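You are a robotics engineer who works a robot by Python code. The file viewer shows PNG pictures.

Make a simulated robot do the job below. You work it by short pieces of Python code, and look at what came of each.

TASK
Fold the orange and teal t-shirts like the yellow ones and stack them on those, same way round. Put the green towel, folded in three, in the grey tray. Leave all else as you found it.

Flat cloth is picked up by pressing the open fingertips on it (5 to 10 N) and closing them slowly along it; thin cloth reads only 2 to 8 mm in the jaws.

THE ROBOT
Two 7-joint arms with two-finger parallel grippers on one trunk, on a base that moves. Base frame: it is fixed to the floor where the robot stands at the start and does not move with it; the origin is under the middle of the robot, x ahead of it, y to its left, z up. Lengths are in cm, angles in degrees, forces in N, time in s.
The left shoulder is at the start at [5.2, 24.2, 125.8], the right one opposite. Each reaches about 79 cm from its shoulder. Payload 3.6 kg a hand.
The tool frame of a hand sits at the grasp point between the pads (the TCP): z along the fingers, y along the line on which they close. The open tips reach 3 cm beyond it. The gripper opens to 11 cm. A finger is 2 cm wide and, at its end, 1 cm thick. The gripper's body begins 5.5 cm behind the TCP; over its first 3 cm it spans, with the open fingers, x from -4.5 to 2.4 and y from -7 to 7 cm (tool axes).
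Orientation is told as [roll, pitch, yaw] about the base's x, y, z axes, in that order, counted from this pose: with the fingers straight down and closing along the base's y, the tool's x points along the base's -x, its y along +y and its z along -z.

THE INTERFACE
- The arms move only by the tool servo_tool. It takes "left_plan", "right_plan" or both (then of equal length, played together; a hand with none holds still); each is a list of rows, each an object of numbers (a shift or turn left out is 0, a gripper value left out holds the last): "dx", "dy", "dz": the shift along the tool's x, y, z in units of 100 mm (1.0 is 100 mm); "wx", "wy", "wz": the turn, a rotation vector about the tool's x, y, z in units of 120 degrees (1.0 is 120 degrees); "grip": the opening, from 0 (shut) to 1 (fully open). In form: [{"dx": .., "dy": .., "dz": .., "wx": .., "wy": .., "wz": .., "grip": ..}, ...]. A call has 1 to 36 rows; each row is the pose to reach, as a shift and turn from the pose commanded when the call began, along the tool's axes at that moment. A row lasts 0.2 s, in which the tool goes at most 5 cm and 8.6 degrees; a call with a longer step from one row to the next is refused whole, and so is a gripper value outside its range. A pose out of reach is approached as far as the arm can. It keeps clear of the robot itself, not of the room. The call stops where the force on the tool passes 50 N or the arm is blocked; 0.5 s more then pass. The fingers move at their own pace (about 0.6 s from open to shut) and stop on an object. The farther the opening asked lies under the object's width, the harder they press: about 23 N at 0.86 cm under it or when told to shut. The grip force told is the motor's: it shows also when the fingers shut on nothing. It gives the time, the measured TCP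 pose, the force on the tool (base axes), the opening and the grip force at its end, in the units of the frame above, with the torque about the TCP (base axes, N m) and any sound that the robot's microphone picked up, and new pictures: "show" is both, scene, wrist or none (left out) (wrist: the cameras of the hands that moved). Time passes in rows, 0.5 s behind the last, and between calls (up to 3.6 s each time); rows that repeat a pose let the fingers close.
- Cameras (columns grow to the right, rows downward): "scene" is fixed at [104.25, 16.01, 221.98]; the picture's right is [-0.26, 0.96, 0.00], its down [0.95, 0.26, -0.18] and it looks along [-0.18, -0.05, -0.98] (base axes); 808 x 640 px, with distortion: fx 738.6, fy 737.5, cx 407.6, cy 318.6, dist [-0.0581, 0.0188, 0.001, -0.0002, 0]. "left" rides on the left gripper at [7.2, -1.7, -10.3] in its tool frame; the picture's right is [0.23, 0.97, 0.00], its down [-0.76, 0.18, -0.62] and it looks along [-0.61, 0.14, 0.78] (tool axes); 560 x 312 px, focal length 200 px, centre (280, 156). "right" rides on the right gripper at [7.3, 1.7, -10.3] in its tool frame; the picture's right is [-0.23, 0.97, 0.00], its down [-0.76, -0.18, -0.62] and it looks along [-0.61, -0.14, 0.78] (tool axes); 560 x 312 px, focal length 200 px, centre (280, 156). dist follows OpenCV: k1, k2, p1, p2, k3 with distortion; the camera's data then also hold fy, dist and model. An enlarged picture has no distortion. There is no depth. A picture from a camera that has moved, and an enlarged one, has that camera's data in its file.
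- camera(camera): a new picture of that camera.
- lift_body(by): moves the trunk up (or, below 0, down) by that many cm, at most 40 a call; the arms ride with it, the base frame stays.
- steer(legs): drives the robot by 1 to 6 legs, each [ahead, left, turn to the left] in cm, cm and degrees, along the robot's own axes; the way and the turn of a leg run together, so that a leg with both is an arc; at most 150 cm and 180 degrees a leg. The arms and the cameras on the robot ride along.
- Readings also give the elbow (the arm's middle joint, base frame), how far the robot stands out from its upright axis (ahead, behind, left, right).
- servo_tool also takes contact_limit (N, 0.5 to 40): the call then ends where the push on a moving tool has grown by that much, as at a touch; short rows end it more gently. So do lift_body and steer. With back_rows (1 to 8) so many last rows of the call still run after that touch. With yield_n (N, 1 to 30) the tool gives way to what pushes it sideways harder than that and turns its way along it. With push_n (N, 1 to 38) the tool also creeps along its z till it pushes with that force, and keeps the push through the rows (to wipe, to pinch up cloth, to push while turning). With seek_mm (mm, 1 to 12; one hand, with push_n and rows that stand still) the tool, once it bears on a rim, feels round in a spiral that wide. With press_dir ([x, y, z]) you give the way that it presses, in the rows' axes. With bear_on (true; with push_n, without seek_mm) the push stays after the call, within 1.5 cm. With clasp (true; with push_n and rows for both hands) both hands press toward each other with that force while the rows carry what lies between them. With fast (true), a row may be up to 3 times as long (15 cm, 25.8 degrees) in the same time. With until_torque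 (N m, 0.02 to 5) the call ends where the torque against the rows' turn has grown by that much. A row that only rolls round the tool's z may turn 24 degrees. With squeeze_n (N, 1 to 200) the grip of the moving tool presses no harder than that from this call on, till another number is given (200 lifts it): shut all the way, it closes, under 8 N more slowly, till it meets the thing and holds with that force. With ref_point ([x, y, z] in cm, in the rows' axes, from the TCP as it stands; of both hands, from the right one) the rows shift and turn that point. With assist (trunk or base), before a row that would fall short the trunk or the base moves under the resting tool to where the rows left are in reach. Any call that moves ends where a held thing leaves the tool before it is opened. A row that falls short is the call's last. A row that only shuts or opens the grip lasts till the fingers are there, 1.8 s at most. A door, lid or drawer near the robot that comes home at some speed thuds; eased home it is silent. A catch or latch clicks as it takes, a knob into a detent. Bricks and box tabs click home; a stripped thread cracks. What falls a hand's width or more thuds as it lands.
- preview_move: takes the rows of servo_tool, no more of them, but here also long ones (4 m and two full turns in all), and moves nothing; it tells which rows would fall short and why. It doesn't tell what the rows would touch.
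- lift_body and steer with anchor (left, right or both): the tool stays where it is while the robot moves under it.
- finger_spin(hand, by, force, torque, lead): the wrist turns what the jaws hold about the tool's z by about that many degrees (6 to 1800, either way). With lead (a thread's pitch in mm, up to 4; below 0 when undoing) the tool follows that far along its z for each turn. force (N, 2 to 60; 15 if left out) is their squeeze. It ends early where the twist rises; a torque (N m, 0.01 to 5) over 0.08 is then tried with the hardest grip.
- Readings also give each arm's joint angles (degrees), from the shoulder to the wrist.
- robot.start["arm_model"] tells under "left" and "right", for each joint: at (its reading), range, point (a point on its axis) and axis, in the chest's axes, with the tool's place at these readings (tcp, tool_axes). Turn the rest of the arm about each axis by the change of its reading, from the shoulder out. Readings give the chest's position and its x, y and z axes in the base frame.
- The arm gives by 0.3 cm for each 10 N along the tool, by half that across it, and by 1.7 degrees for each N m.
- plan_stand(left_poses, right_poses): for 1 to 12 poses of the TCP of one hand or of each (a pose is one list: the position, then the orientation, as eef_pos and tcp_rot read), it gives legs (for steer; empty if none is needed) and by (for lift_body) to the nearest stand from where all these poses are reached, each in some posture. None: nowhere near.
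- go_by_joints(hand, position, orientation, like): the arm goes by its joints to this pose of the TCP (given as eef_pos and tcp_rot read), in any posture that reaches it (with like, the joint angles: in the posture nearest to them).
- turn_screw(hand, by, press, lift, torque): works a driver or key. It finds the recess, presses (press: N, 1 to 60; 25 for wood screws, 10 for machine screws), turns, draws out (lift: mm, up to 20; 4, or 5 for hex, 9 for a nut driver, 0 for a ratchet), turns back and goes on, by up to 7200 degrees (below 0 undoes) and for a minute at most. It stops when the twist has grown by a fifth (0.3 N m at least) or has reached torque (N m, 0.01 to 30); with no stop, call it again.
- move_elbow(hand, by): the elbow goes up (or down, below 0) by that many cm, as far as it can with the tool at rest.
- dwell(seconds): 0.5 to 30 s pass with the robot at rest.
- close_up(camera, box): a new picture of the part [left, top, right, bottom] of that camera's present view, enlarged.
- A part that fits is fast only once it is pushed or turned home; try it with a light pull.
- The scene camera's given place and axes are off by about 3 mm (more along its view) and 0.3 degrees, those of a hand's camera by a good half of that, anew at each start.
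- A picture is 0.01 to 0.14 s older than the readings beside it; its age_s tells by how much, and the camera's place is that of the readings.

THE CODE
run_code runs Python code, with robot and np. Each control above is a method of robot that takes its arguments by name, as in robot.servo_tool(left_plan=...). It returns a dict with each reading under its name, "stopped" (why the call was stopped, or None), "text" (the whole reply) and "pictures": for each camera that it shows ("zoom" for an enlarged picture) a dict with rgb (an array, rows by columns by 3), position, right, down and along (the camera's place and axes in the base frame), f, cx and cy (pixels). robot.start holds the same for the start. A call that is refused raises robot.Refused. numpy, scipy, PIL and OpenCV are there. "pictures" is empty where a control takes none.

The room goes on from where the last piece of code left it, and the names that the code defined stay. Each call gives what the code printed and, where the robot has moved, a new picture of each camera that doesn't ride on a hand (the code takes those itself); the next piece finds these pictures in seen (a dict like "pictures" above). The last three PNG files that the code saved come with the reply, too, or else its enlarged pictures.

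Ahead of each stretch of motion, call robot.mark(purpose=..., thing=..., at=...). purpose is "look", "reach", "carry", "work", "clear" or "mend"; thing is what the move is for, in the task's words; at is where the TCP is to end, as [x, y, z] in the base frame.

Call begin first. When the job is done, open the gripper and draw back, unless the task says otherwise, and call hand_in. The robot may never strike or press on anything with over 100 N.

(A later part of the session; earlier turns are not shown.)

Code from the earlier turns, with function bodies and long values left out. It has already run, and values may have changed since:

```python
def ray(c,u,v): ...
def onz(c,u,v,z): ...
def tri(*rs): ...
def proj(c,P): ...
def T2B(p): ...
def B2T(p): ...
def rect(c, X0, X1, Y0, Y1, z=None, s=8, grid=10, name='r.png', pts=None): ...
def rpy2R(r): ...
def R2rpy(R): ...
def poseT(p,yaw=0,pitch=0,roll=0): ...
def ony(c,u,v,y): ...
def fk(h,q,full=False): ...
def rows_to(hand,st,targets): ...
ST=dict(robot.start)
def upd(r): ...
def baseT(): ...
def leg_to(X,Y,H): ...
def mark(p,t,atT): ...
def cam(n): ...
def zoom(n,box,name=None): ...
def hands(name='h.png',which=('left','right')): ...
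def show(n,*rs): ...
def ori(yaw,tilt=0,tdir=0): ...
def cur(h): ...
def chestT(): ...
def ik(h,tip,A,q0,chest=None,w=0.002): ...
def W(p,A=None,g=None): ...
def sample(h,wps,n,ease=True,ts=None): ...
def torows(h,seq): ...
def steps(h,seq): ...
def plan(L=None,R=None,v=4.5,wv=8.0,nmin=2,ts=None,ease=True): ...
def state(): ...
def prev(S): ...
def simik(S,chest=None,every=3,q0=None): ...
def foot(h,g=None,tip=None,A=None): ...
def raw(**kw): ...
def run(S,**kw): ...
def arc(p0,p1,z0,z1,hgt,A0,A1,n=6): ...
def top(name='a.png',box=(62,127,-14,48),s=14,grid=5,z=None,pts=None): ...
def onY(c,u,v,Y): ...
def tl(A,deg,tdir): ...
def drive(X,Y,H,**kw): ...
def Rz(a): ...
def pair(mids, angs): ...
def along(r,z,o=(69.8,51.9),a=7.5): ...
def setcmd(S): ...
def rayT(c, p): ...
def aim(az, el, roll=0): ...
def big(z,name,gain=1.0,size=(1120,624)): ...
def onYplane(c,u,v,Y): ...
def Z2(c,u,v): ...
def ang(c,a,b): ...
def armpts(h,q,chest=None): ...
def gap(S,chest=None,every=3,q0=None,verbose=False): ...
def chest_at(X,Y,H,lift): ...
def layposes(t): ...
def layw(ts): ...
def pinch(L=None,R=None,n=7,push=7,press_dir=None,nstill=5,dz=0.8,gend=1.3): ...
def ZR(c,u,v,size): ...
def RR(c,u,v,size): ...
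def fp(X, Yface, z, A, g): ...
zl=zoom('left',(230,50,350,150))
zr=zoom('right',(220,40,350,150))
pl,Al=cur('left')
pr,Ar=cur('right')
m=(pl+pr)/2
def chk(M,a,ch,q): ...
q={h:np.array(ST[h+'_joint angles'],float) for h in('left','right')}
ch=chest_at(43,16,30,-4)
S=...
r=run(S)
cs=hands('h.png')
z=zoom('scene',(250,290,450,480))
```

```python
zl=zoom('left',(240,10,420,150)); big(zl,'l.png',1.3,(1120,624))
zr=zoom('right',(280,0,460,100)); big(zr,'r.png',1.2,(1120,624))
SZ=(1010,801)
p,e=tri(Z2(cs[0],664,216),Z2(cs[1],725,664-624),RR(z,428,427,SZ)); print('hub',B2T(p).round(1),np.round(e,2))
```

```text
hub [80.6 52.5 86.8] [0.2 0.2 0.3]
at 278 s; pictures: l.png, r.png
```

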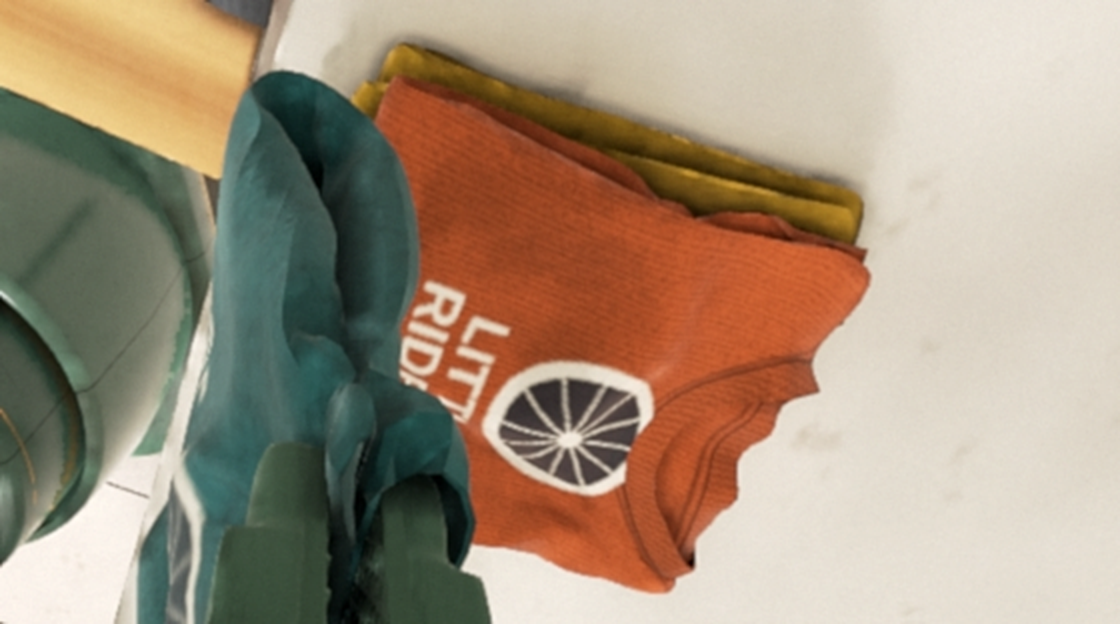

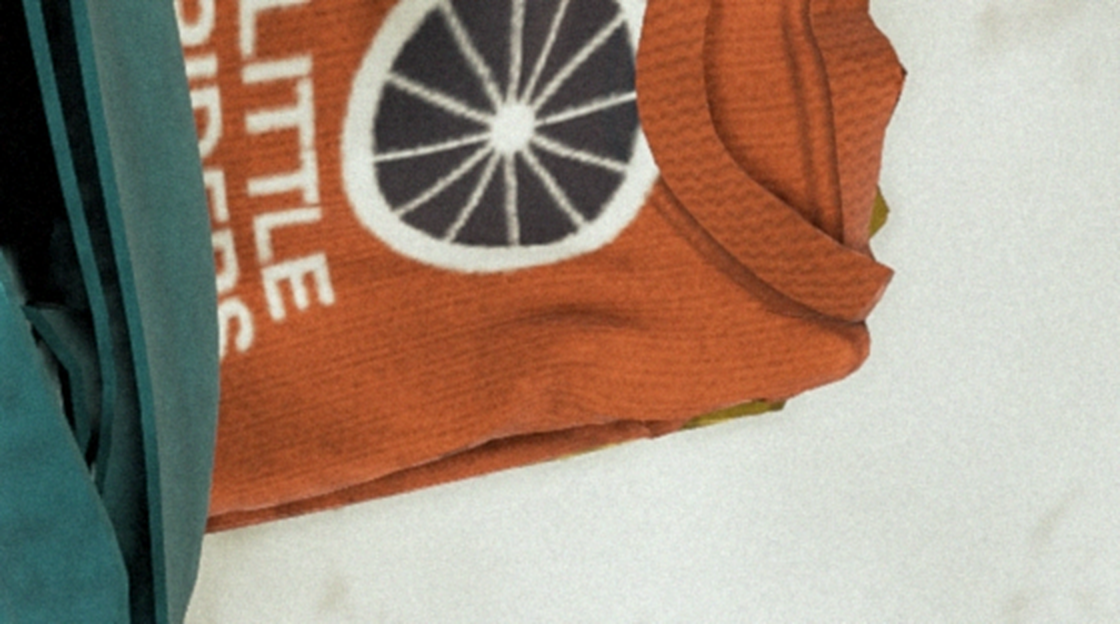

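```python
HZ=(1120,624)
for nm,a,b,c in(('L of LITTLE',(508,330),None,(563,380)),('E end',None,(332,302),(462,302)),('left collar tip',(818,392),(905,72),(362,648)),('right collar tip',(692,568),(892,272),(218,505)),('left shoulder',(870,278),None,(466,707)),('right shoulder',(668,592),(862,362),(197,462)),('R',(428,283),None,(604,340))):
    rs=[]
    if a: rs.append(RR(zl,*a,HZ))
    if b: rs.append(RR(zr,*b,HZ))
    if c: rs.append(RR(z,*c,SZ))
    p,e=tri(*rs); print(nm,B2T(p).round(1),np.round(e,2))
for zz in(89,90,91,92): print(zz,B2T(onz(*ZR(zl,280,72,HZ),zz)).round(1),B2T(onz(*ZR(z,548,42,SZ),zz)).round(1))
for zz in(84,85,86): print(zz,B2T(onz(*ZR(zl,397,76,HZ),zz)).round(1))
```

```text
L of LITTLE [75.5 55.5 88.3] [0.45 0.45]
E end [76.4 49.5 88.1] [0.19 0.19]
left collar tip [90.6 55.6 81.6] [1.16 2.79 2.23]
right collar tip [89.7 48.8 86.2] [0.37 0.2  0.47]
left shoulder [87.3 62.4 86.1] [0.5 0.5]
right shoulder [89.3 47.  86.4] [0.13 0.16 0.21]
R [72.7 54.8 84.6] [0.27 0.27]
89 [65.5 60.5 89. ] [66.  43.5 89. ]
90 [65.5 60.7 90. ] [66.1 43.8 90. ]
91 [65.6 60.9 91. ] [66.2 44.  91. ]
92 [65.6 61.2 92. ] [66.3 44.2 92. ]
84 [69.  60.8 84. ]
85 [69. 61. 85.]
86 [68.9 61.1 86. ]
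at 278 s; pictures: none, as the robot has not moved
```

```python
O=(69.8,52.1)
S=plan(**pair([along(3.6,104.5,O),along(5.0,101.3,O),along(6.6,99.3,O)],[2,3,3]),v=1.8)
print(len(S['left']),prev(S))
run(S); state()
cs=hands('h.png')
z=zoom('scene',(250,290,450,480)); big(z,'s.png',1.2,(1010,801))
```

```text
9 every row is in reach
left tip [75.46 59.67 99.27] yaw -79 z [-0.03 -0.12 -0.99] open 0.67 gf 6.7 F [ 0.2 -0.3 -0.1] q [  93   42  -86   92  131 -111  -22] elb [ 48.  69. 120.]
right tip [77.19 46.36 99.2 ] yaw -79 z [-0.1   0.13 -0.99] open 0.48 gf 23.3 F [ 0.3 -0.3  0.5] q [ 102    4  -98   85 -107   88  -16] elb [ 87.  16. 124.]
base [43.  16.6 30.5] chest [ 46.6  18.8 122.1] t 280.6 stopped None
at 281 s; pictures: scene, h.png, s.png
```

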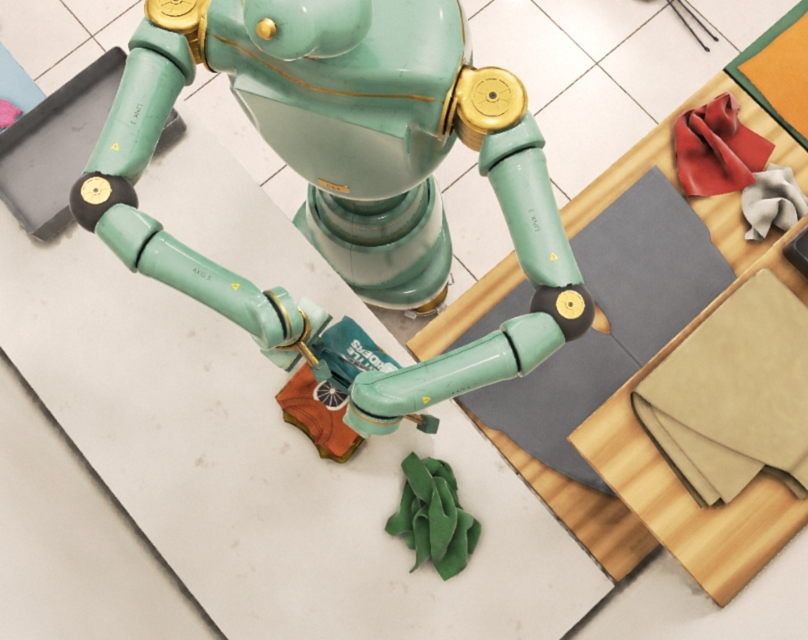

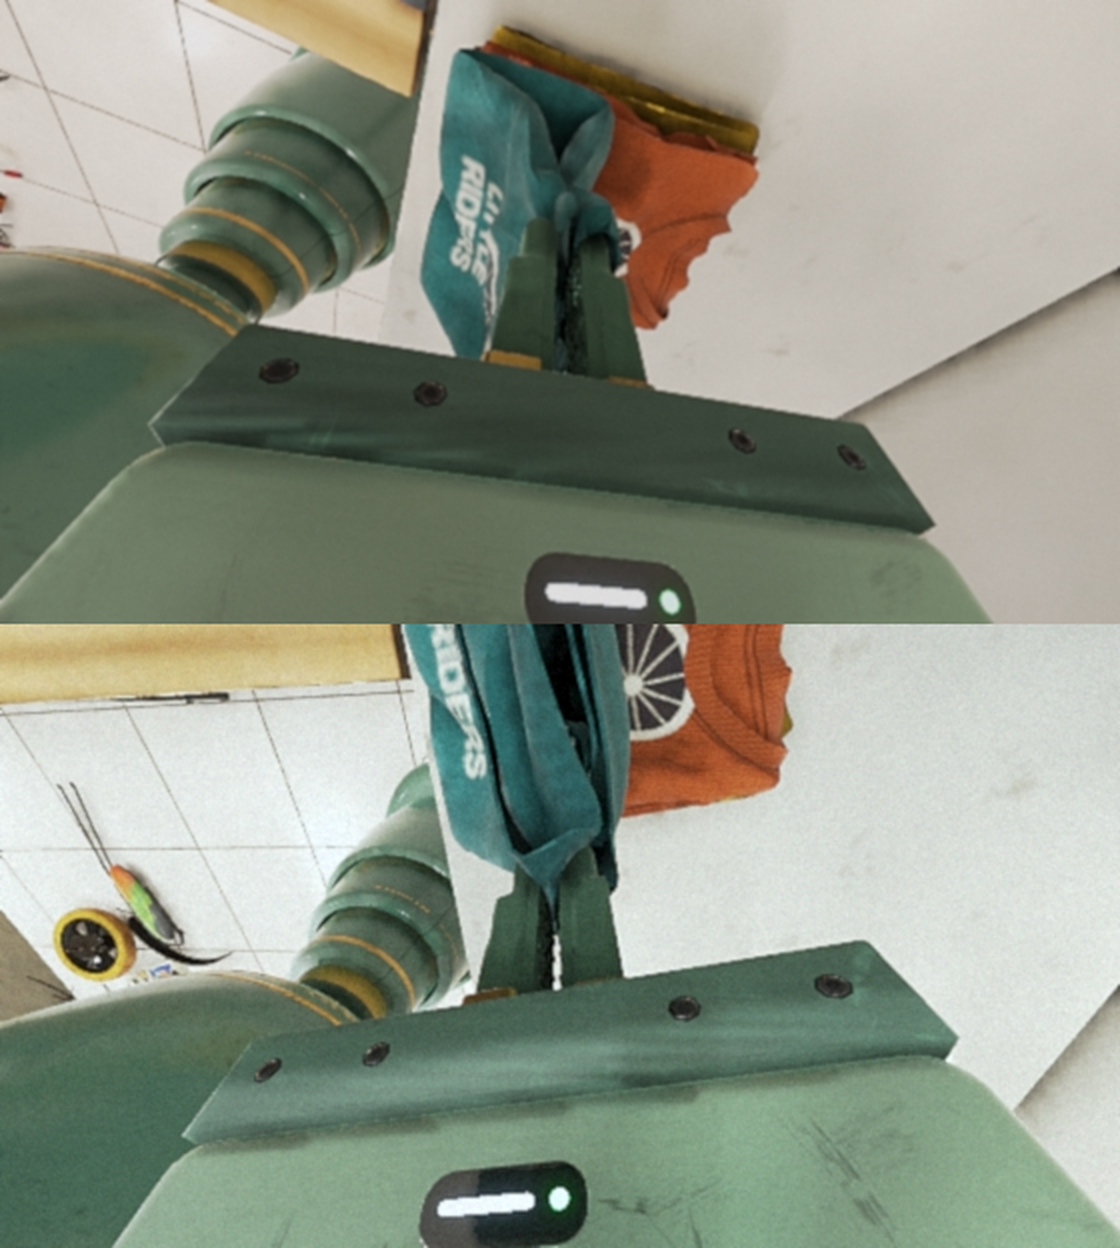

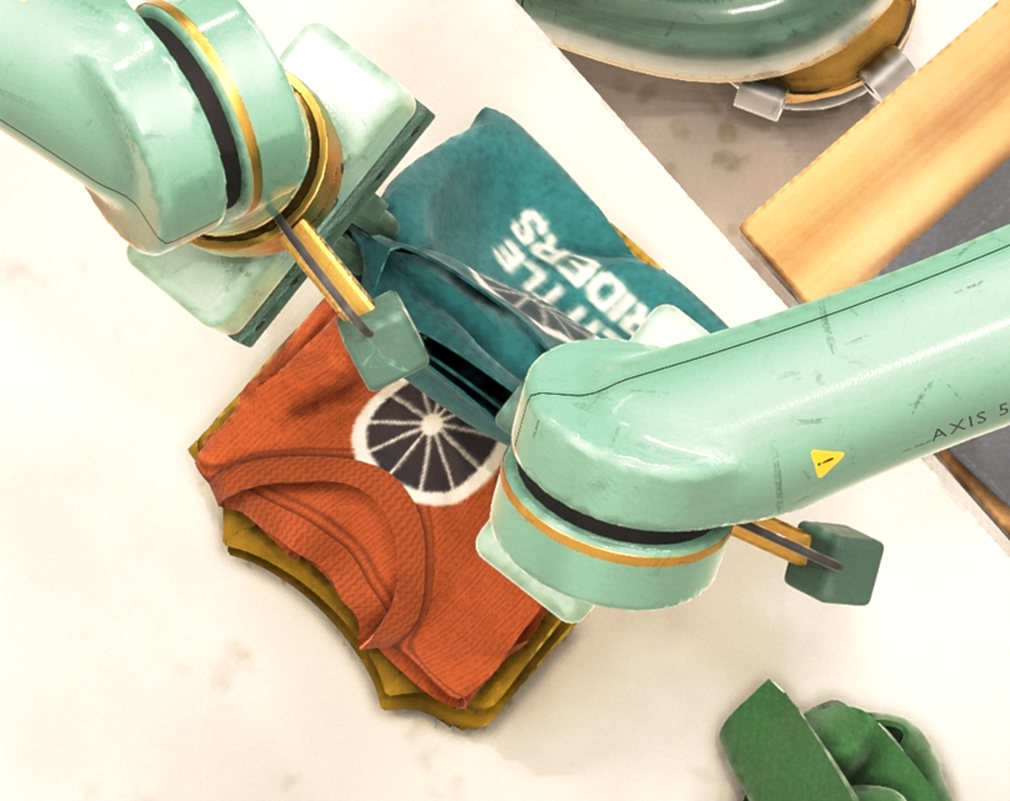

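```python
print(B2T(onz(*ZR(z,485,108,SZ),86)).round(1),B2T(onz(*ZR(z,640,255,SZ),86)).round(1),B2T(onz(cs[0],459/2,50/2,86)).round(1))
S=plan(**pair([along(10.2,96.8,O),along(13.1,93.6,O),along(15.0,90.2,O),along(15.8,87.6,O)],[0,0,0,0]),v=1.8)
print(len(S['left']),prev(S))
run(S); state()
cs=hands('h.png')
z=zoom('scene',(250,290,450,480)); big(z,'s.png',1.2,(1010,801))
```

```text
[69.8 43.4 86. ] [68.9 52.9 86. ] [67.7 60.2 86. ]
12 every row is in reach
left tip [84.59 60.85 87.68] yaw -79 z [-0.03 -0.12 -0.99] open 0.67 gf 6.9 F [ 0.1 -0.4  0.9] q [  81   21  -82   56  115 -102  -44] elb [ 57.  63. 114.]
right tip [86.33 47.56 87.59] yaw -79 z [-0.1   0.13 -0.99] open 0.48 gf 23.0 F [-0.1 -0.3  1.5] q [  89    1 -103   60 -107   79  -35] elb [ 86.  17. 117.]
base [43.  16.6 30.5] chest [ 46.6  18.8 122.1] t 283.4 stopped None
at 284 s; pictures: scene, h.png, s.png
```

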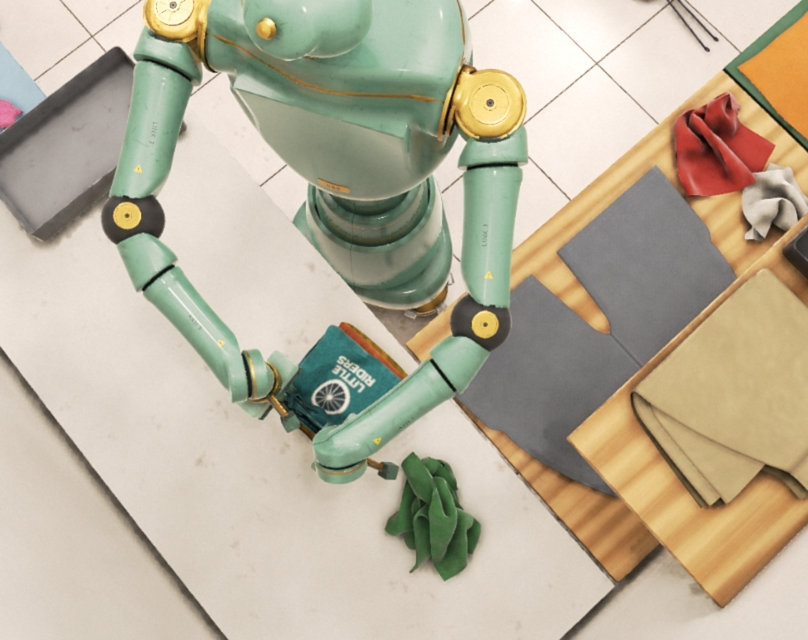

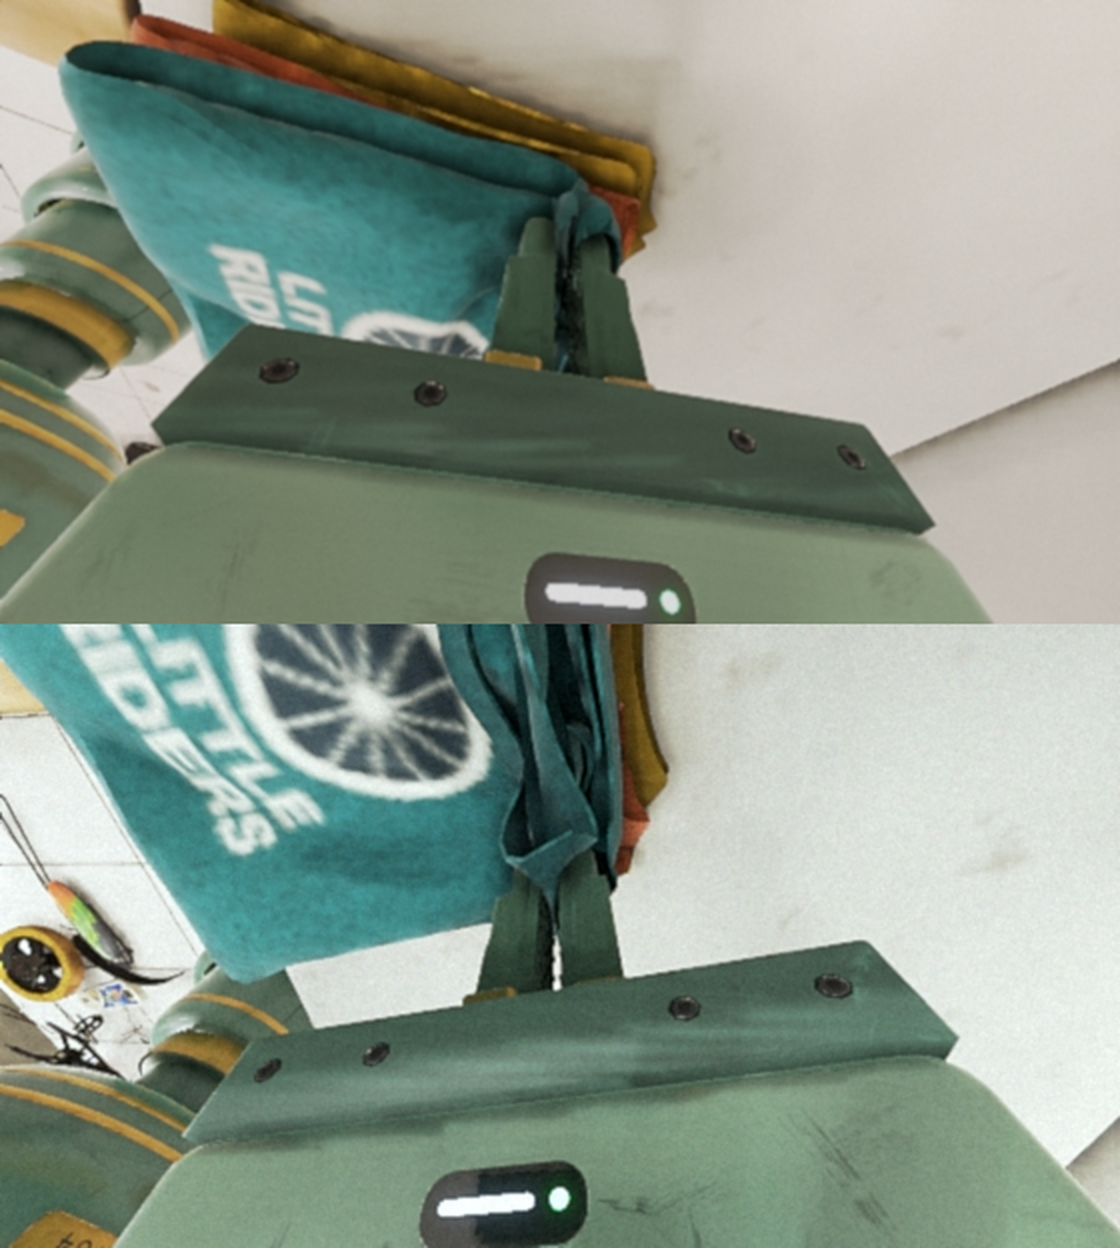

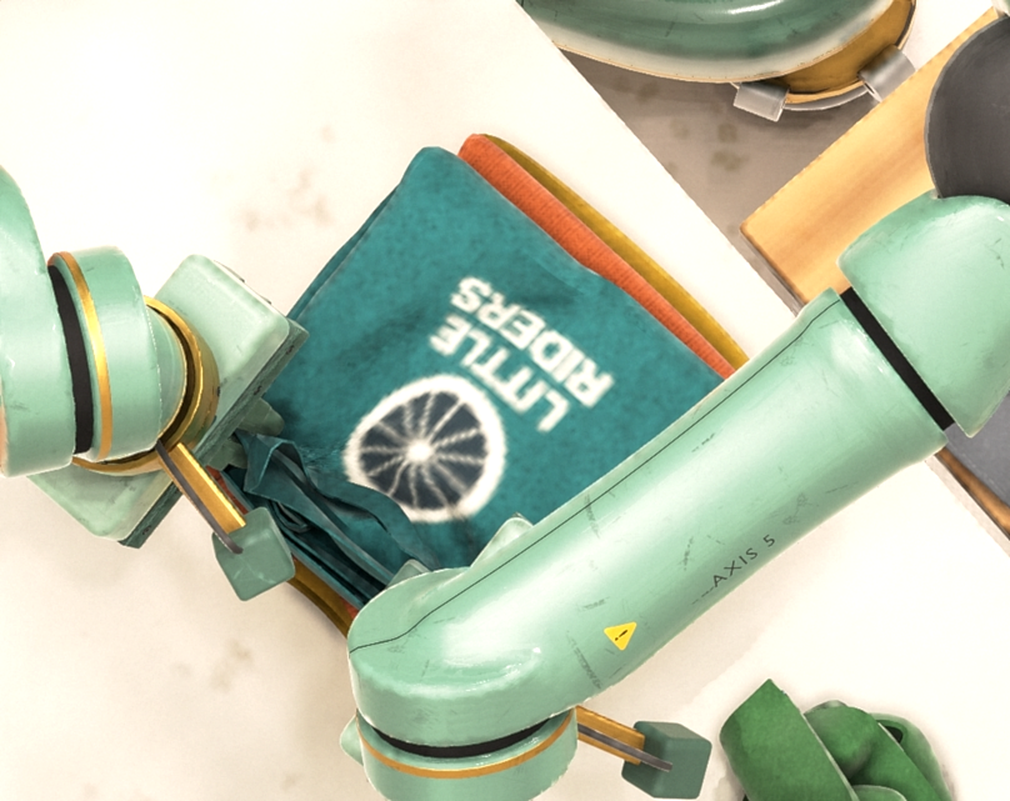

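```python
print(B2T(onz(*ZR(z,428,148,SZ),87.5)).round(1),B2T(onz(*ZR(z,600,275,SZ),88)).round(1),B2T(onz(*ZR(z,720,382,SZ),87.5)).round(1))
pl,Al=cur('left');pr,Ar=cur('right');u=np.array([np.cos(np.radians(7.5)),np.sin(np.radians(7.5)),0])
mark('clear','teal t-shirt',pl+2.6*u+[0,0,10])
S=plan(L=[W(pl+1.1*u+[0,0,.2],Al,2.9),W(pl+2.2*u+[0,0,.6],Al,5.3),W(pl+3.0*u+[0,0,3.5],Al,5.3),W(pl+3.0*u+[0,0,8],Al,5.3)],
       R=[W(pr+1.1*u+[0,0,.2],Ar,2.9),W(pr+2.2*u+[0,0,.6],Ar,5.3),W(pr+3.0*u+[0,0,3.5],Ar,5.3),W(pr+3.0*u+[0,0,8],Ar,5.3)],v=2.2,nmin=10,ts=[0.3,0.55,0.78,1.0] if False else None)
print(len(S['left']),prev(S)); 
for s in S['left']: print(s[0].round(1),round(s[2],1))
```

```text
[72.9 43.4 87.5] [71.  52.7 88. ] [70.1 59.7 87.5]
10 every row is in reach
[84.8 60.9 87.7] 0.7
[85.6 61.  87.9] 2.7
[86.8 61.1 88.3] 5.3
[87.3 61.2 89.3] 5.3
[87.5 61.2 90.8] 5.3
[87.6 61.2 92.1] 5.3
[87.6 61.2 93.4] 5.3
[87.6 61.2 94.6] 5.3
[87.6 61.2 95.4] 5.3
[87.6 61.2 95.7] 5.3
at 285 s; pictures: scene
```

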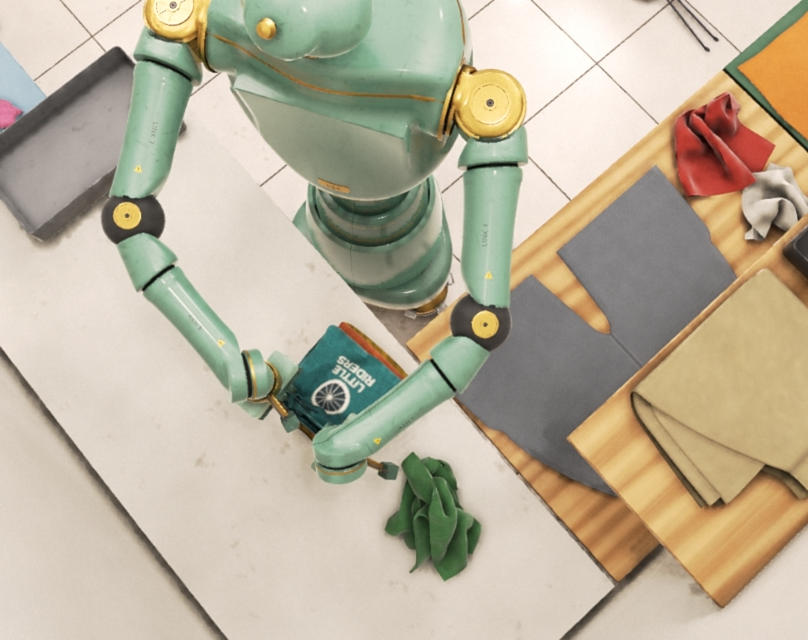

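```python
S=plan(L=[W(pl+0.7*u+[0,0,.1],Al,2.9),W(pl+1.9*u+[0,0,.4],Al,5.3),W(pl+2.6*u+[0,0,3.2],Al,5.3),W(pl+2.6*u+[0,0,8],Al,5.3)],
       R=[W(pr+0.7*u+[0,0,.1],Ar,2.9),W(pr+1.9*u+[0,0,.4],Ar,5.3),W(pr+2.6*u+[0,0,3.2],Ar,5.3),W(pr+2.6*u+[0,0,8],Ar,5.3)],v=2.6,nmin=11,ts=[0,0.25,0.52,0.76,1.0])
run(S); state()
cs=hands('h.png')
z=zoom('scene',(250,290,450,480)); big(z,'s.png',1.2,(1010,801))
```

```text
left tip [87.14 61.2  95.72] yaw -79 z [-0.03 -0.11 -0.99] open 5.3 gf 0.0 F [ 0.1 -0.1  0. ] q [  88   17  -80   50  122 -113  -40] elb [ 59.  61. 118.]
right tip [88.86 47.88 95.61] yaw -79 z [-0.1   0.14 -0.99] open 5.3 gf 0.1 F [ 0.4 -0.2  0.5] q [  97    2 -101   58 -103   87  -40] elb [ 86.  17. 122.]
base [43.  16.6 30.5] chest [ 46.6  18.8 122.1] t 290.9 stopped None
at 291 s; pictures: scene, h.png, s.png
```

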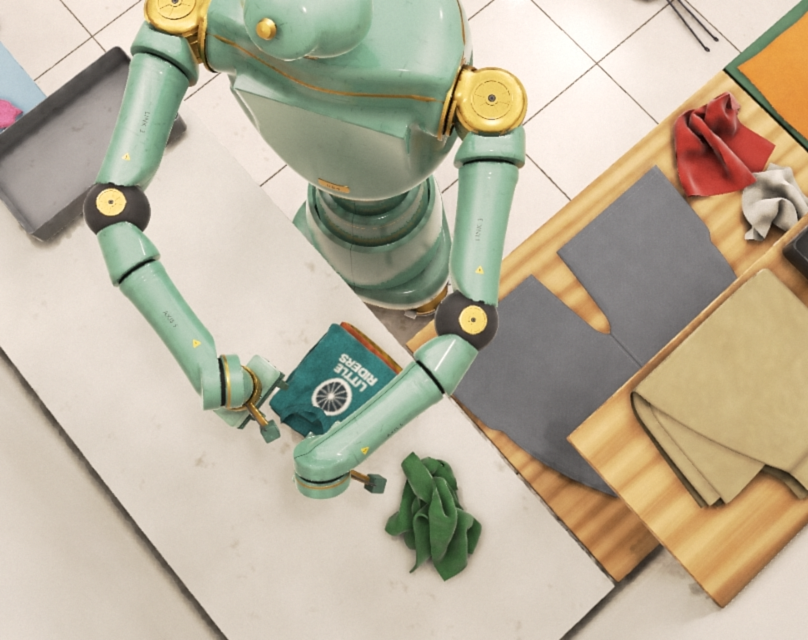

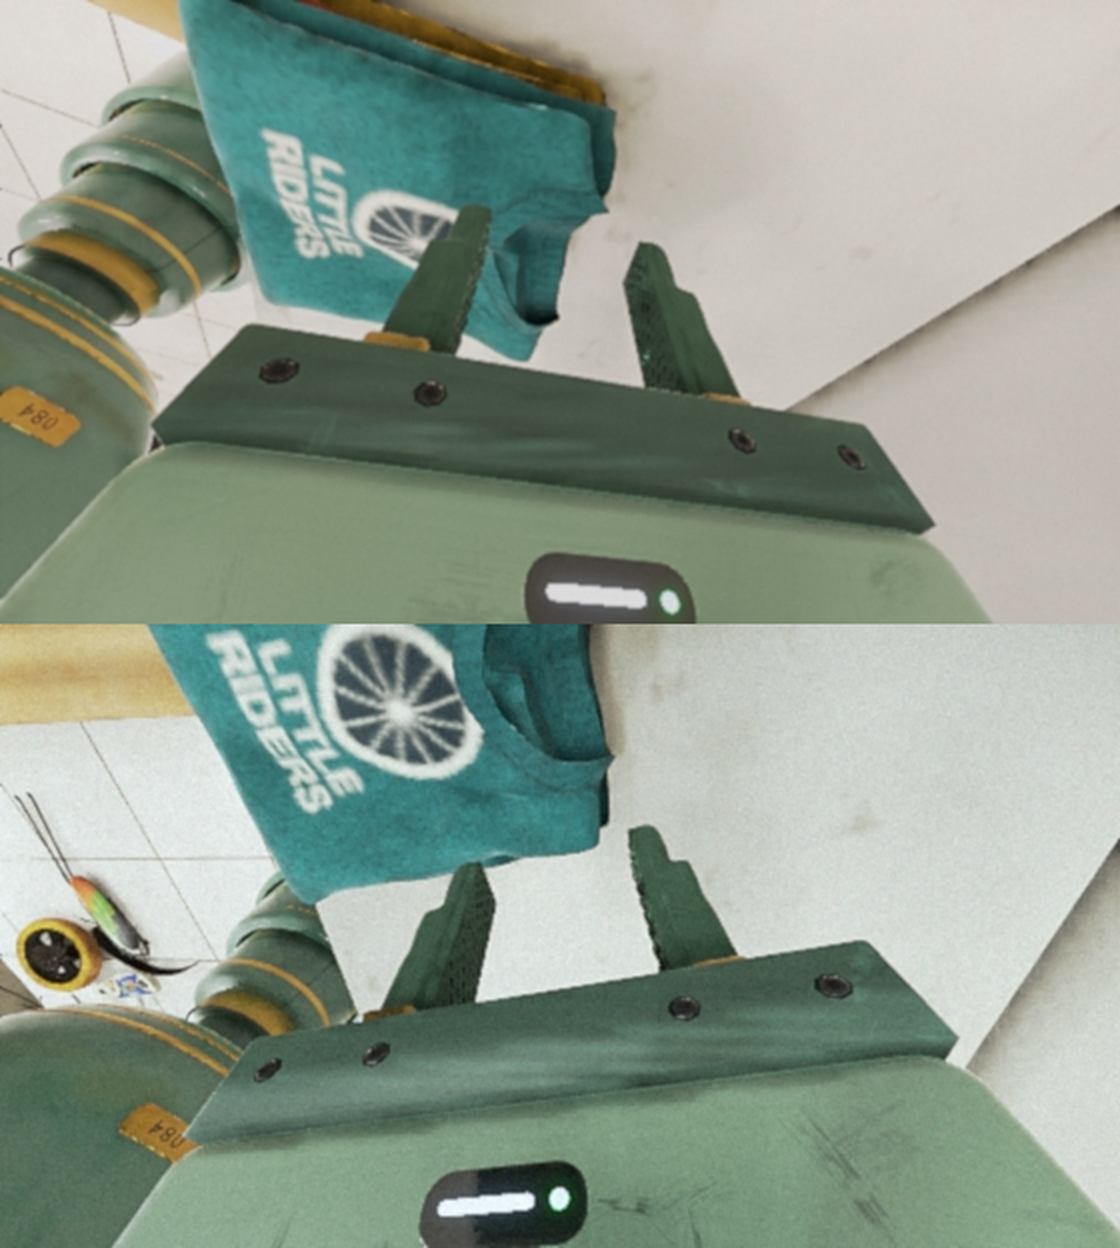

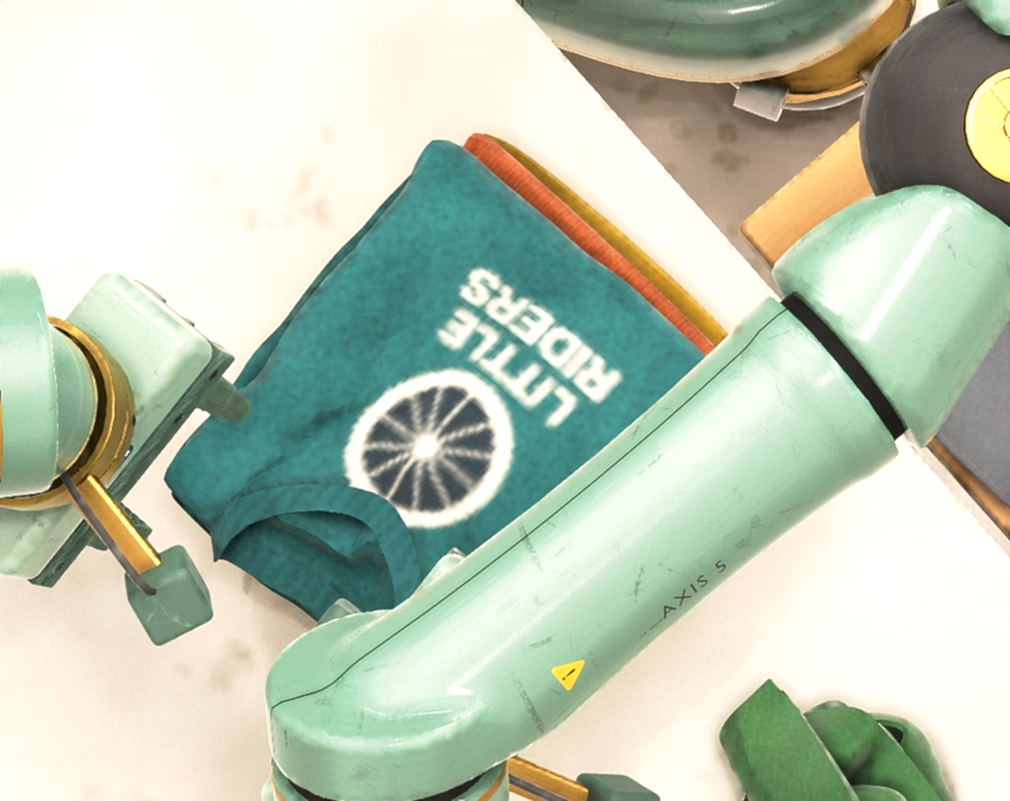

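```python
zg=zoom('scene',(365,440,505,590)); big(zg,'g.png',1.6,(1212,961))
rect(zg,68,98,66,98,z=82,s=32,grid=2,name='a.png')
c=cam('scene'); print(B2T(c['position']))
```

```text
[ 78.2196931   70.75353144 221.98      ]
at 291 s; pictures: g.png, a.png
```

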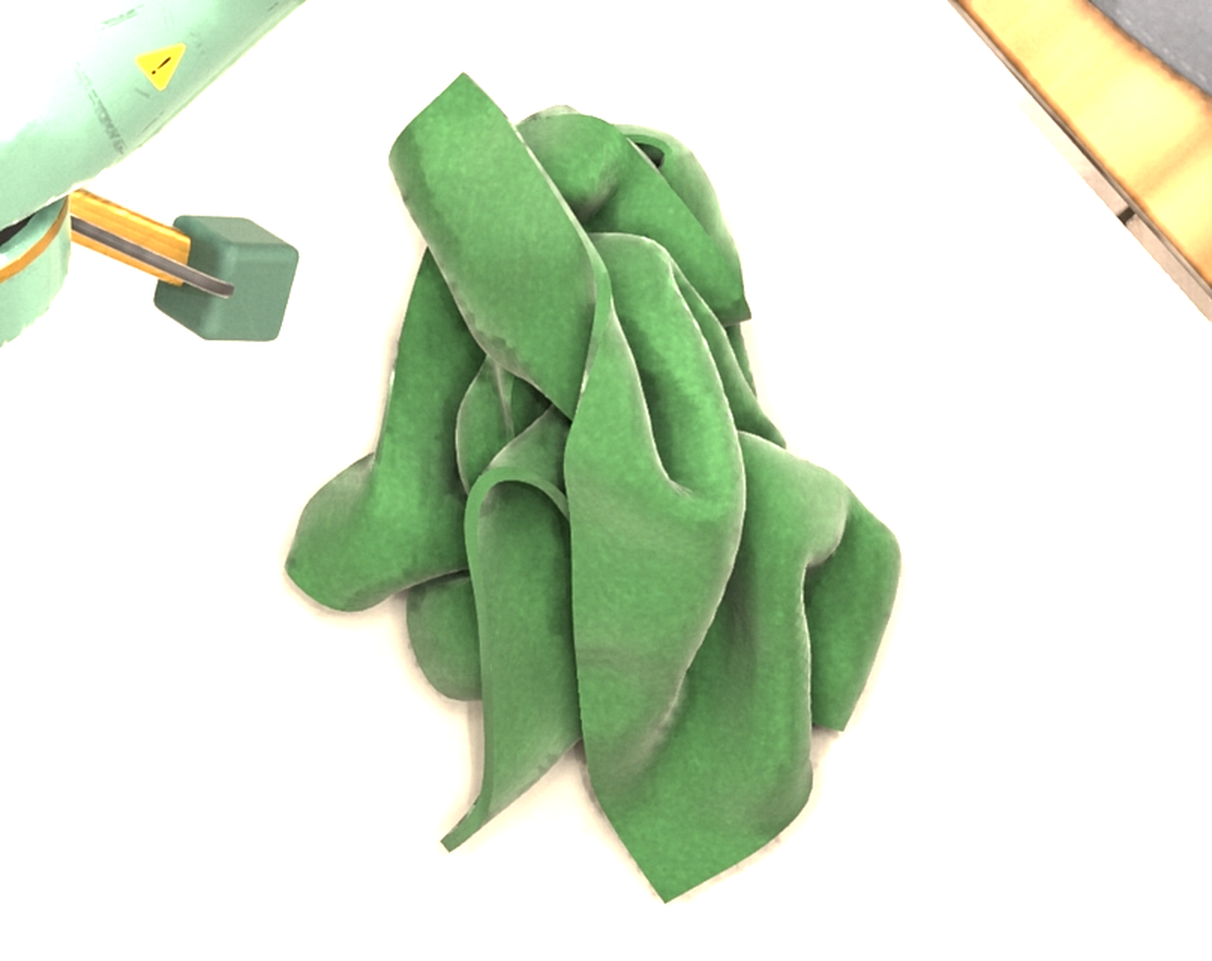

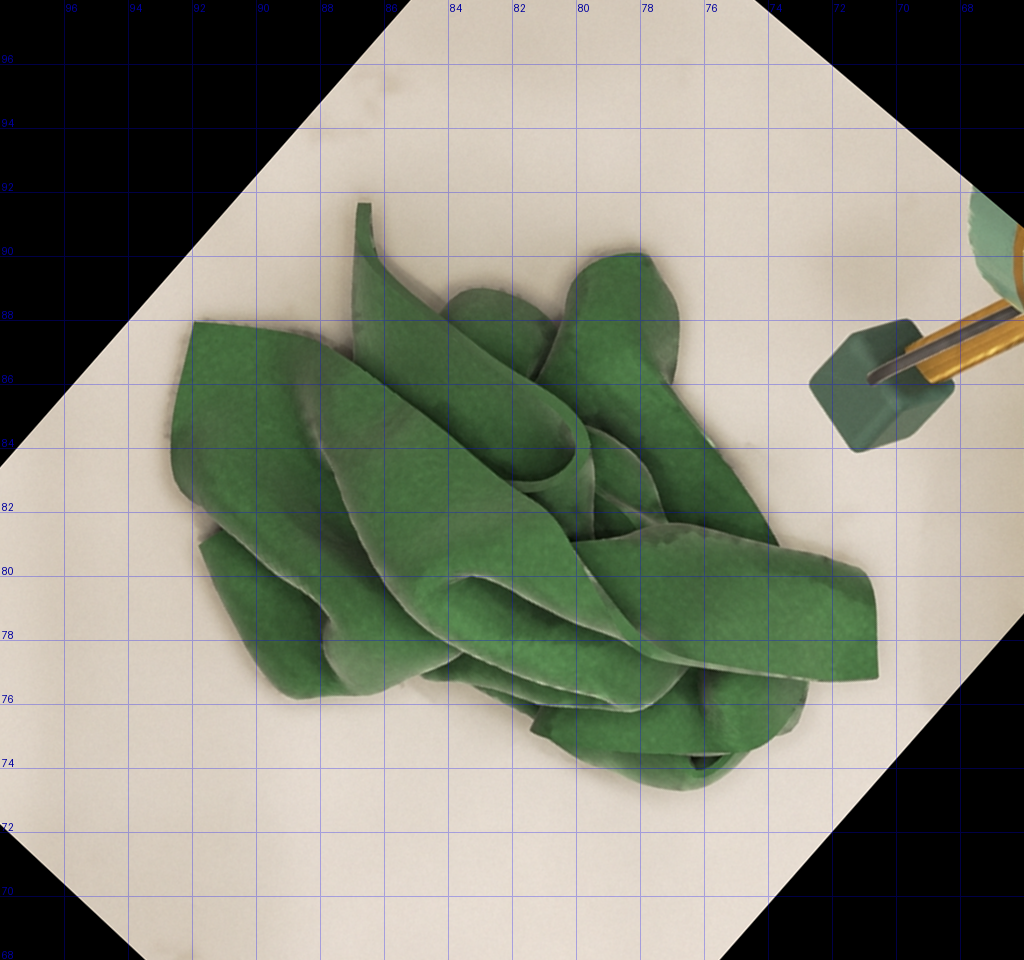

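```python
def both(pL,AL_,pR,AR_,ch,q=None,show=True,tag=''):
    q=q or {h:np.array(ST[h+'_joint angles'],float) for h in('left','right')}
    o=[]
    for h,p,A in(('left',pL,AL_),('right',pR,AR_)):
        if p is None: continue
        q[h],ep,ea,el=ik(h,np.array(p,float),A,q[h],ch); o.append('%s %s e%.1f/%.1f el%s'%(h[0],q[h].round(0).astype(int),ep,ea,el.round(0).astype(int)))
    a_,ra=armpts('left',q['left'],ch);b_,rb=armpts('right',q['right'],ch)
    g=float((np.linalg.norm(a_[:,None]-b_[None],axis=2)-ra[:,None]-rb[None]).min())
    if show: print(tag,' | '.join(o),'gap %.1f'%g)
    return q
for (X,Y,H,lf) in((44,26,30,-14),(44,26,38,-14),(44,26,45,-14),(44,28,38,-14),(43,26,38,-20)):
    ch=chest_at(X,Y,H,lf)
    for tL,tR in((15,15),(22,22),(28,30)):
        both((86.8,90.8,80),ori(-90,tL,90),(78.5,72,82),ori(-90,tR,90),ch,tag=str((X,Y,H,lf,tL,tR)))
```

```text
(44, 26, 30, -14, 15, 15) l [ 91  27 -85  44  97 -94 -72] e0.0/0.0 el[ 60  76 106] | r [  91  -23  -90   47 -128   83  -13] e0.8/1.0 el[ 81  36 106] gap 2.6
(44, 26, 30, -14, 22, 22) l [ 91  28 -88  52  90 -94 -64] e0.0/0.0 el[ 59  77 106] | r [  94  -19  -98   54 -119   71   -3] e0.0/0.0 el[ 83  35 107] gap 1.6
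(44, 26, 30, -14, 28, 30) l [ 90  29 -91  57  85 -95 -57] e0.0/0.0 el[ 59  77 105] | r [  89  -13  -93   65 -131   66    5] e0.0/0.0 el[ 85  33 105] gap 1.7
(44, 26, 38, -14, 15, 15) l [ 92   2 -81  11  91 -88 -90] e0.6/0.7 el[ 63  69 106] | r [  97  -11  -99   59 -118   78   -2] e0.0/0.0 el[ 85  39 108] gap 0.2
(44, 26, 38, -14, 22, 22) l [ 93   6 -95  25  94 -86 -78] e0.0/0.0 el[ 61  71 106] | r [  94   -5  -95   69 -127   74    6] e0.0/0.0 el[ 87  36 106] gap 0.1
(44, 26, 38, -14, 28, 30) l [ 93   9 -96  35  87 -87 -69] e0.0/0.0 el[ 60  72 106] | r [  88    0  -91   78 -139   70   11] e0.0/0.0 el[ 89  34 104] gap 0.4
(44, 26, 45, -14, 15, 15) l [ 92  -6 -78  11  85 -85 -90] e2.7/3.4 el[ 60  67 106] | r [  97    1  -98   72 -123   80    6] e0.0/0.0 el[ 89  40 108] gap 0.1
(44, 26, 45, -14, 22, 22) l [ 91  -8 -83  11  82 -82 -87] e1.9/2.3 el[ 60  66 106] | r [  93    6  -94   80 -132   77   12] e0.0/0.0 el[ 90  38 106] gap -0.6
(44, 26, 45, -14, 28, 30) l [ 91  -9 -89  11  80 -80 -84] e1.3/1.5 el[ 61  66 105] | r [  86   11  -88   88 -144   74   16] e0.0/0.0 el[ 91  35 103] gap -1.0
(44, 28, 38, -14, 15, 15) l [ 93   6 -91  23 100 -90 -81] e0.0/0.0 el[ 61  72 106] | r [  97   -7  -98   67 -121   79    2] e0.0/0.0 el[ 87  39 108] gap 1.0
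(44, 28, 38, -14, 22, 22) l [ 92  10 -93  37  92 -90 -70] e0.0/0.0 el[ 60  74 106] | r [  93   -2  -95   76 -130   75    8] e0.0/0.0 el[ 89  37 106] gap 1.0
(44, 28, 38, -14, 28, 30) l [ 92  11 -95  43  86 -91 -62] e0.0/0.0 el[ 59  75 106] | r [  87    3  -90   84 -142   73   13] e0.0/0.0 el[ 90  34 103] gap 1.2
(43, 26, 38, -20, 15, 15) l [ 101   13  -85   36  101 -101  -72] e0.0/0.0 el[ 60  75 103] | r [ 107   -8  -95   68 -118   85    1] e0.0/0.0 el[ 87  39 106] gap 1.0
(43, 26, 38, -20, 22, 22) l [ 101   15  -87   46   94 -101  -64] e0.0/0.0 el[ 59  76 102] | r [ 104   -3  -92   77 -127   81    7] e0.0/0.0 el[ 89  37 104] gap 0.8
(43, 26, 38, -20, 28, 30) l [ 100   16  -90   52   90 -102  -59] e0.0/0.0 el[ 58  76 102] | r [  98    2  -88   86 -138   78   13] e0.0/0.0 el[ 91  35 101] gap 1.2
at 291 s; pictures: none, as the robot has not moved
```

```python
for (X,Y,H,lf) in((44,27,30,-14),(44,28,30,-14),(44,28,32,-14)):
    ch=chest_at(X,Y,H,lf)
    for tL,tR in((10,15),(15,15),(12,19)):
        q=both((86.8,90.8,80),ori(-90,tL,90),(78.5,71.8,81),ori(-90,tR,90),ch,tag=str((X,Y,H,lf,tL,tR)))
print()
ch=chest_at(44,27.5,30,-14); q=both((86.8,90.8,80),ori(-90,12,90),(78.5,71.8,81),ori(-90,17,90),ch)
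# lift: arms up and in, then trunk up
for pl_,pr_,yw,t in(((87,88,92),(82,68,93),-88,20),((88,84,104),(88,60,104),-80,30),((90,80,115),(97,55,115),-72,45)):
    both(pl_,ori(yw,t,40),pr_,ori(yw,t,40),ch,q,tag=str(pl_))
for lf,dz in((0,14),(14,28)):
    ch=chest_at(44,27.5,30,lf)
    both((90,80,115+dz),ori(-72,45,40),(97,55,115+dz),ori(-72,45,40),ch,q,tag='lift %d'%lf)
```

```text
(44, 27, 30, -14, 10, 15) l [ 91  26 -83  41 101 -96 -74] e0.0/0.0 el[ 60  77 106] | r [  91  -23  -92   46 -126   82  -13] e0.0/0.0 el[ 81  37 106] gap 3.9
(44, 27, 30, -14, 15, 15) l [ 90  28 -85  48  96 -96 -68] e0.0/0.0 el[ 59  77 106] | r [  91  -23  -92   46 -126   82  -13] e0.0/0.0 el[ 81  37 106] gap 3.0
(44, 27, 30, -14, 12, 19) l [ 90  27 -84  44  99 -96 -72] e0.0/0.0 el[ 60  77 106] | r [  94  -19  -99   54 -119   73   -4] e0.0/0.0 el[ 83  36 107] gap 4.2
(44, 28, 30, -14, 10, 15) l [ 90  27 -83  45 101 -97 -71] e0.0/0.0 el[ 59  78 106] | r [  95  -21 -100   52 -116   77   -7] e0.0/0.0 el[ 82  38 107] gap 4.3
(44, 28, 30, -14, 15, 15) l [ 90  28 -85  51  96 -97 -66] e0.0/0.0 el[ 59  79 105] | r [  95  -21 -100   52 -116   77   -7] e0.0/0.0 el[ 82  38 107] gap 3.3
(44, 28, 30, -14, 12, 19) l [ 90  28 -83  48  99 -97 -69] e0.0/0.0 el[ 59  78 106] | r [  94  -17  -99   59 -121   73   -2] e0.0/0.0 el[ 84  37 107] gap 4.5
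(44, 28, 32, -14, 10, 15) l [ 91  22 -84  40 101 -96 -74] e0.0/0.0 el[ 60  77 106] | r [  96  -17 -100   56 -118   77   -5] e0.0/0.0 el[ 83  38 107] gap 4.0
(44, 28, 32, -14, 15, 15) l [ 91  24 -86  46  96 -96 -68] e0.0/0.0 el[ 59  78 106] | r [  96  -17 -100   56 -118   77   -5] e0.0/0.0 el[ 83  38 107] gap 3.1
(44, 28, 32, -14, 12, 19) l [ 91  23 -85  43  99 -96 -71] e0.0/0.0 el[ 60  77 106] | r [  94  -13  -98   62 -122   74    0] e0.0/0.0 el[ 85  37 107] gap 4.3

 l [ 90  27 -84  46  99 -97 -70] e0.0/0.0 el[ 59  78 106] | r [  95  -20 -100   53 -117   75   -6] e0.0/0.0 el[ 82  37 107] gap 4.0
(87, 88, 92) l [ 98  43 -80  78 101 -98 -53] e0.0/0.0 el[ 52  82 110] | r [ 115  -16 -102   69 -119   90   -3] e0.0/0.0 el[ 84  36 117] gap 4.2
(88, 84, 104) l [ 110   43  -80   89  104 -106  -32] e0.0/0.0 el[ 52  82 115] | r [ 129    5  -98   94 -121   91   -7] e0.0/0.0 el[ 89  26 125] gap 7.5
(90, 80, 115) l [ 120   39  -79   94  100 -110  -15] e0.0/0.0 el[ 53  81 120] | r [ 139   21  -99   99 -124   87  -21] e0.0/0.0 el[ 90  17 129] gap 10.0
lift 0 l [ 112   33  -81   81   95 -103  -24] e0.0/0.0 el[ 52  77 134] | r [ 129   18 -101   88 -121   82  -27] e0.0/0.0 el[ 86  16 142] gap 10.0
lift 14 l [108  30 -82  74  94 -99 -29] e0.0/0.0 el[ 51  75 148] | r [ 124   16 -102   82 -120   79  -29] e0.0/0.0 el[ 85  16 156] gap 10.0
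at 291 s; pictures: none, as the robot has not moved
```

```python
def shelf(q,ch):
    a,r=armpts('left',q,ch); 
    d=np.stack([np.maximum(a[:,0]-60,0),np.maximum(83-a[:,1],0),np.maximum(np.maximum(115-a[:,2],a[:,2]-121),0)],1)
    return round(float((np.linalg.norm(d,axis=1)-r-0.5).min()),1)
for (X,Y,H,tL,tR) in((44,27,33,14,18),(44,26,33,16,20)):
    ch=chest_at(X,Y,H,-14); q=both((86.8,90.8,80),ori(-90,tL,90),(78.5,71.8,81),ori(-90,tR,90),ch); print(shelf(q['left'],ch))
    for pl_,pr_,yw,t,td in(((91,89,91),(84,69,92),-88,25,60),((96,86,103),(94,64,103),-84,40,40),((100,83,116),(102,58,116),-80,55,30)):
        both(pl_,ori(yw,t,td),pr_,ori(yw,t,td),ch,q,tag=str(pl_)); print(shelf(q['left'],ch))
    for lf,dz in((-7,7),(0,14),(8,22)):
        ch=chest_at(X,Y,H,lf)
        both((100,83,116+dz),ori(-80,55,30),(102,58,116+dz),ori(-80,55,30),ch,q,tag='lift %d'%lf); print(shelf(q['left'],ch))
```

```text
l [ 92  20 -87  38  98 -94 -74] e0.0/0.0 el[ 60  76 106] | r [  95  -15  -99   58 -120   74   -2] e0.0/0.0 el[ 84  37 107] gap 3.2
6.3
(91, 89, 91) l [100  27 -86  60  93 -95 -57] e0.0/0.0 el[ 58  78 110] | r [ 110   -5  -99   77 -125   81    4] e0.0/0.0 el[ 88  34 115] gap 3.0
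1.1
(96, 86, 103) l [107  28 -81  70  86 -89 -47] e0.0/0.0 el[ 57  79 114] | r [ 125    7 -102   89 -132   85    0] e0.0/0.0 el[ 91  27 123] gap 4.6
-1.0
(100, 83, 116) l [114  25 -76  69  80 -82 -43] e0.0/0.0 el[ 58  77 118] | r [ 140   17 -106   93 -135   86  -12] e0.0/0.0 el[ 90  20 129] gap 8.7
0.2
lift -7 l [110  20 -76  59  80 -77 -50] e0.0/0.0 el[ 57  74 125] | r [ 133   15 -107   86 -134   83  -14] e0.0/0.0 el[ 88  20 136] gap 8.7
4.3
lift 0 l [107  16 -77  48  80 -73 -57] e0.0/0.0 el[ 57  71 133] | r [ 129   13 -108   80 -132   80  -16] e0.0/0.0 el[ 86  20 142] gap 8.7
11.3
lift 8 l [105  12 -76  40  81 -70 -62] e0.0/0.0 el[ 57  69 141] | r [ 126   12 -108   77 -131   79  -18] e0.0/0.0 el[ 85  20 150] gap 8.7
19.0
 l [ 92  19 -88  37  97 -92 -75] e0.0/0.0 el[ 60  74 106] | r [  94  -16  -98   57 -121   72   -1] e0.0/0.0 el[ 84  36 107] gap 2.8
7.0
(91, 89, 91) l [100  26 -87  58  93 -93 -60] e0.0/0.0 el[ 58  77 111] | r [ 110   -7  -99   73 -124   81    2] e0.0/0.0 el[ 87  33 115] gap 2.9
1.9
(96, 86, 103) l [107  28 -82  68  86 -88 -50] e0.0/0.0 el[ 57  78 114] | r [ 125    5 -102   86 -131   84   -1] e0.0/0.0 el[ 90  27 123] gap 4.6
-0.1
(100, 83, 116) l [114  25 -77  68  81 -81 -45] e0.0/0.0 el[ 57  76 118] | r [ 139   15 -106   91 -135   86  -12] e0.0/0.0 el[ 90  20 129] gap 8.7
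1.1
lift -7 l [110  21 -77  57  81 -76 -52] e0.0/0.0 el[ 57  73 126] | r [ 133   13 -107   84 -133   82  -14] e0.0/0.0 el[ 88  20 136] gap 8.7
5.3
lift 0 l [107  15 -77  45  81 -71 -60] e0.0/0.0 el[ 57  70 133] | r [ 128   12 -108   78 -132   80  -17] e0.0/0.0 el[ 86  20 142] gap 8.7
12.3
lift 8 l [106  11 -77  37  82 -69 -66] e0.0/0.0 el[ 58  68 141] | r [ 125   10 -108   74 -131   78  -18] e0.0/0.0 el[ 85  20 150] gap 8.7
19.9
at 291 s; pictures: none, as the robot has not moved
```

```python
mark('reach','green towel',(86.8,90.8,83))
drive(44,27,32); state()
AL=ori(-90,14,90);AR=ori(-90,17,90)
S=plan(L=[W((86,85.5,102),ori(-90,18,90),4.0)],R=[W((80,67.5,100.5),AR,5.6)],v=3.5)
print(len(S['left']),prev(S),gap(S)); simik(S)
```

```text
drive -> [44.1 27.1 32. ] None []
left tip [87.   72.72 95.72] yaw -77 z [-0.03 -0.12 -0.99] open 5.3 gf 0.1 F [0.2 0.  0. ] q [  88   17  -80   49  122 -113  -40] elb [ 59.  72. 118.]
right tip [89.08 59.53 95.59] yaw -78 z [-0.1   0.13 -0.99] open 5.3 gf 0.0 F [ 0.5 -0.6  0.4] q [  97    2 -101   58 -103   88  -41] elb [ 88.  28. 122.]
base [44.1 27.1 32. ] chest [ 47.7  29.2 122.1] t 292.9 stopped None
5 every row is in reach [1.8, 2.9, 3.1]
l 0 [87. 74. 96.] [  89   17  -80   49  121 -113  -42] err 0.0 0.0 elb [ 59.  72. 118.]
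l 3 [ 86.  84. 101.] [  95   20  -84   49  107 -113  -56] err 0.0 0.0 elb [ 58.  74. 121.]
l 4 [ 86.  86. 102.] [  96   21  -84   49  104 -112  -58] err 0.0 0.0 elb [ 57.  74. 121.]
r 0 [88. 60. 96.] [  98    1 -101   59 -103   87  -37] err 0.0 0.0 elb [ 87.  29. 122.]
r 3 [ 81.  67. 100.] [ 100   -7  -97   63 -110   82  -12] err 0.0 0.0 elb [ 84.  32. 123.]
r 4 [ 80.  68. 100.] [ 101   -9  -97   63 -111   82   -9] err 0.0 0.0 elb [ 84.  32. 124.]
at 293 s; pictures: scene
```

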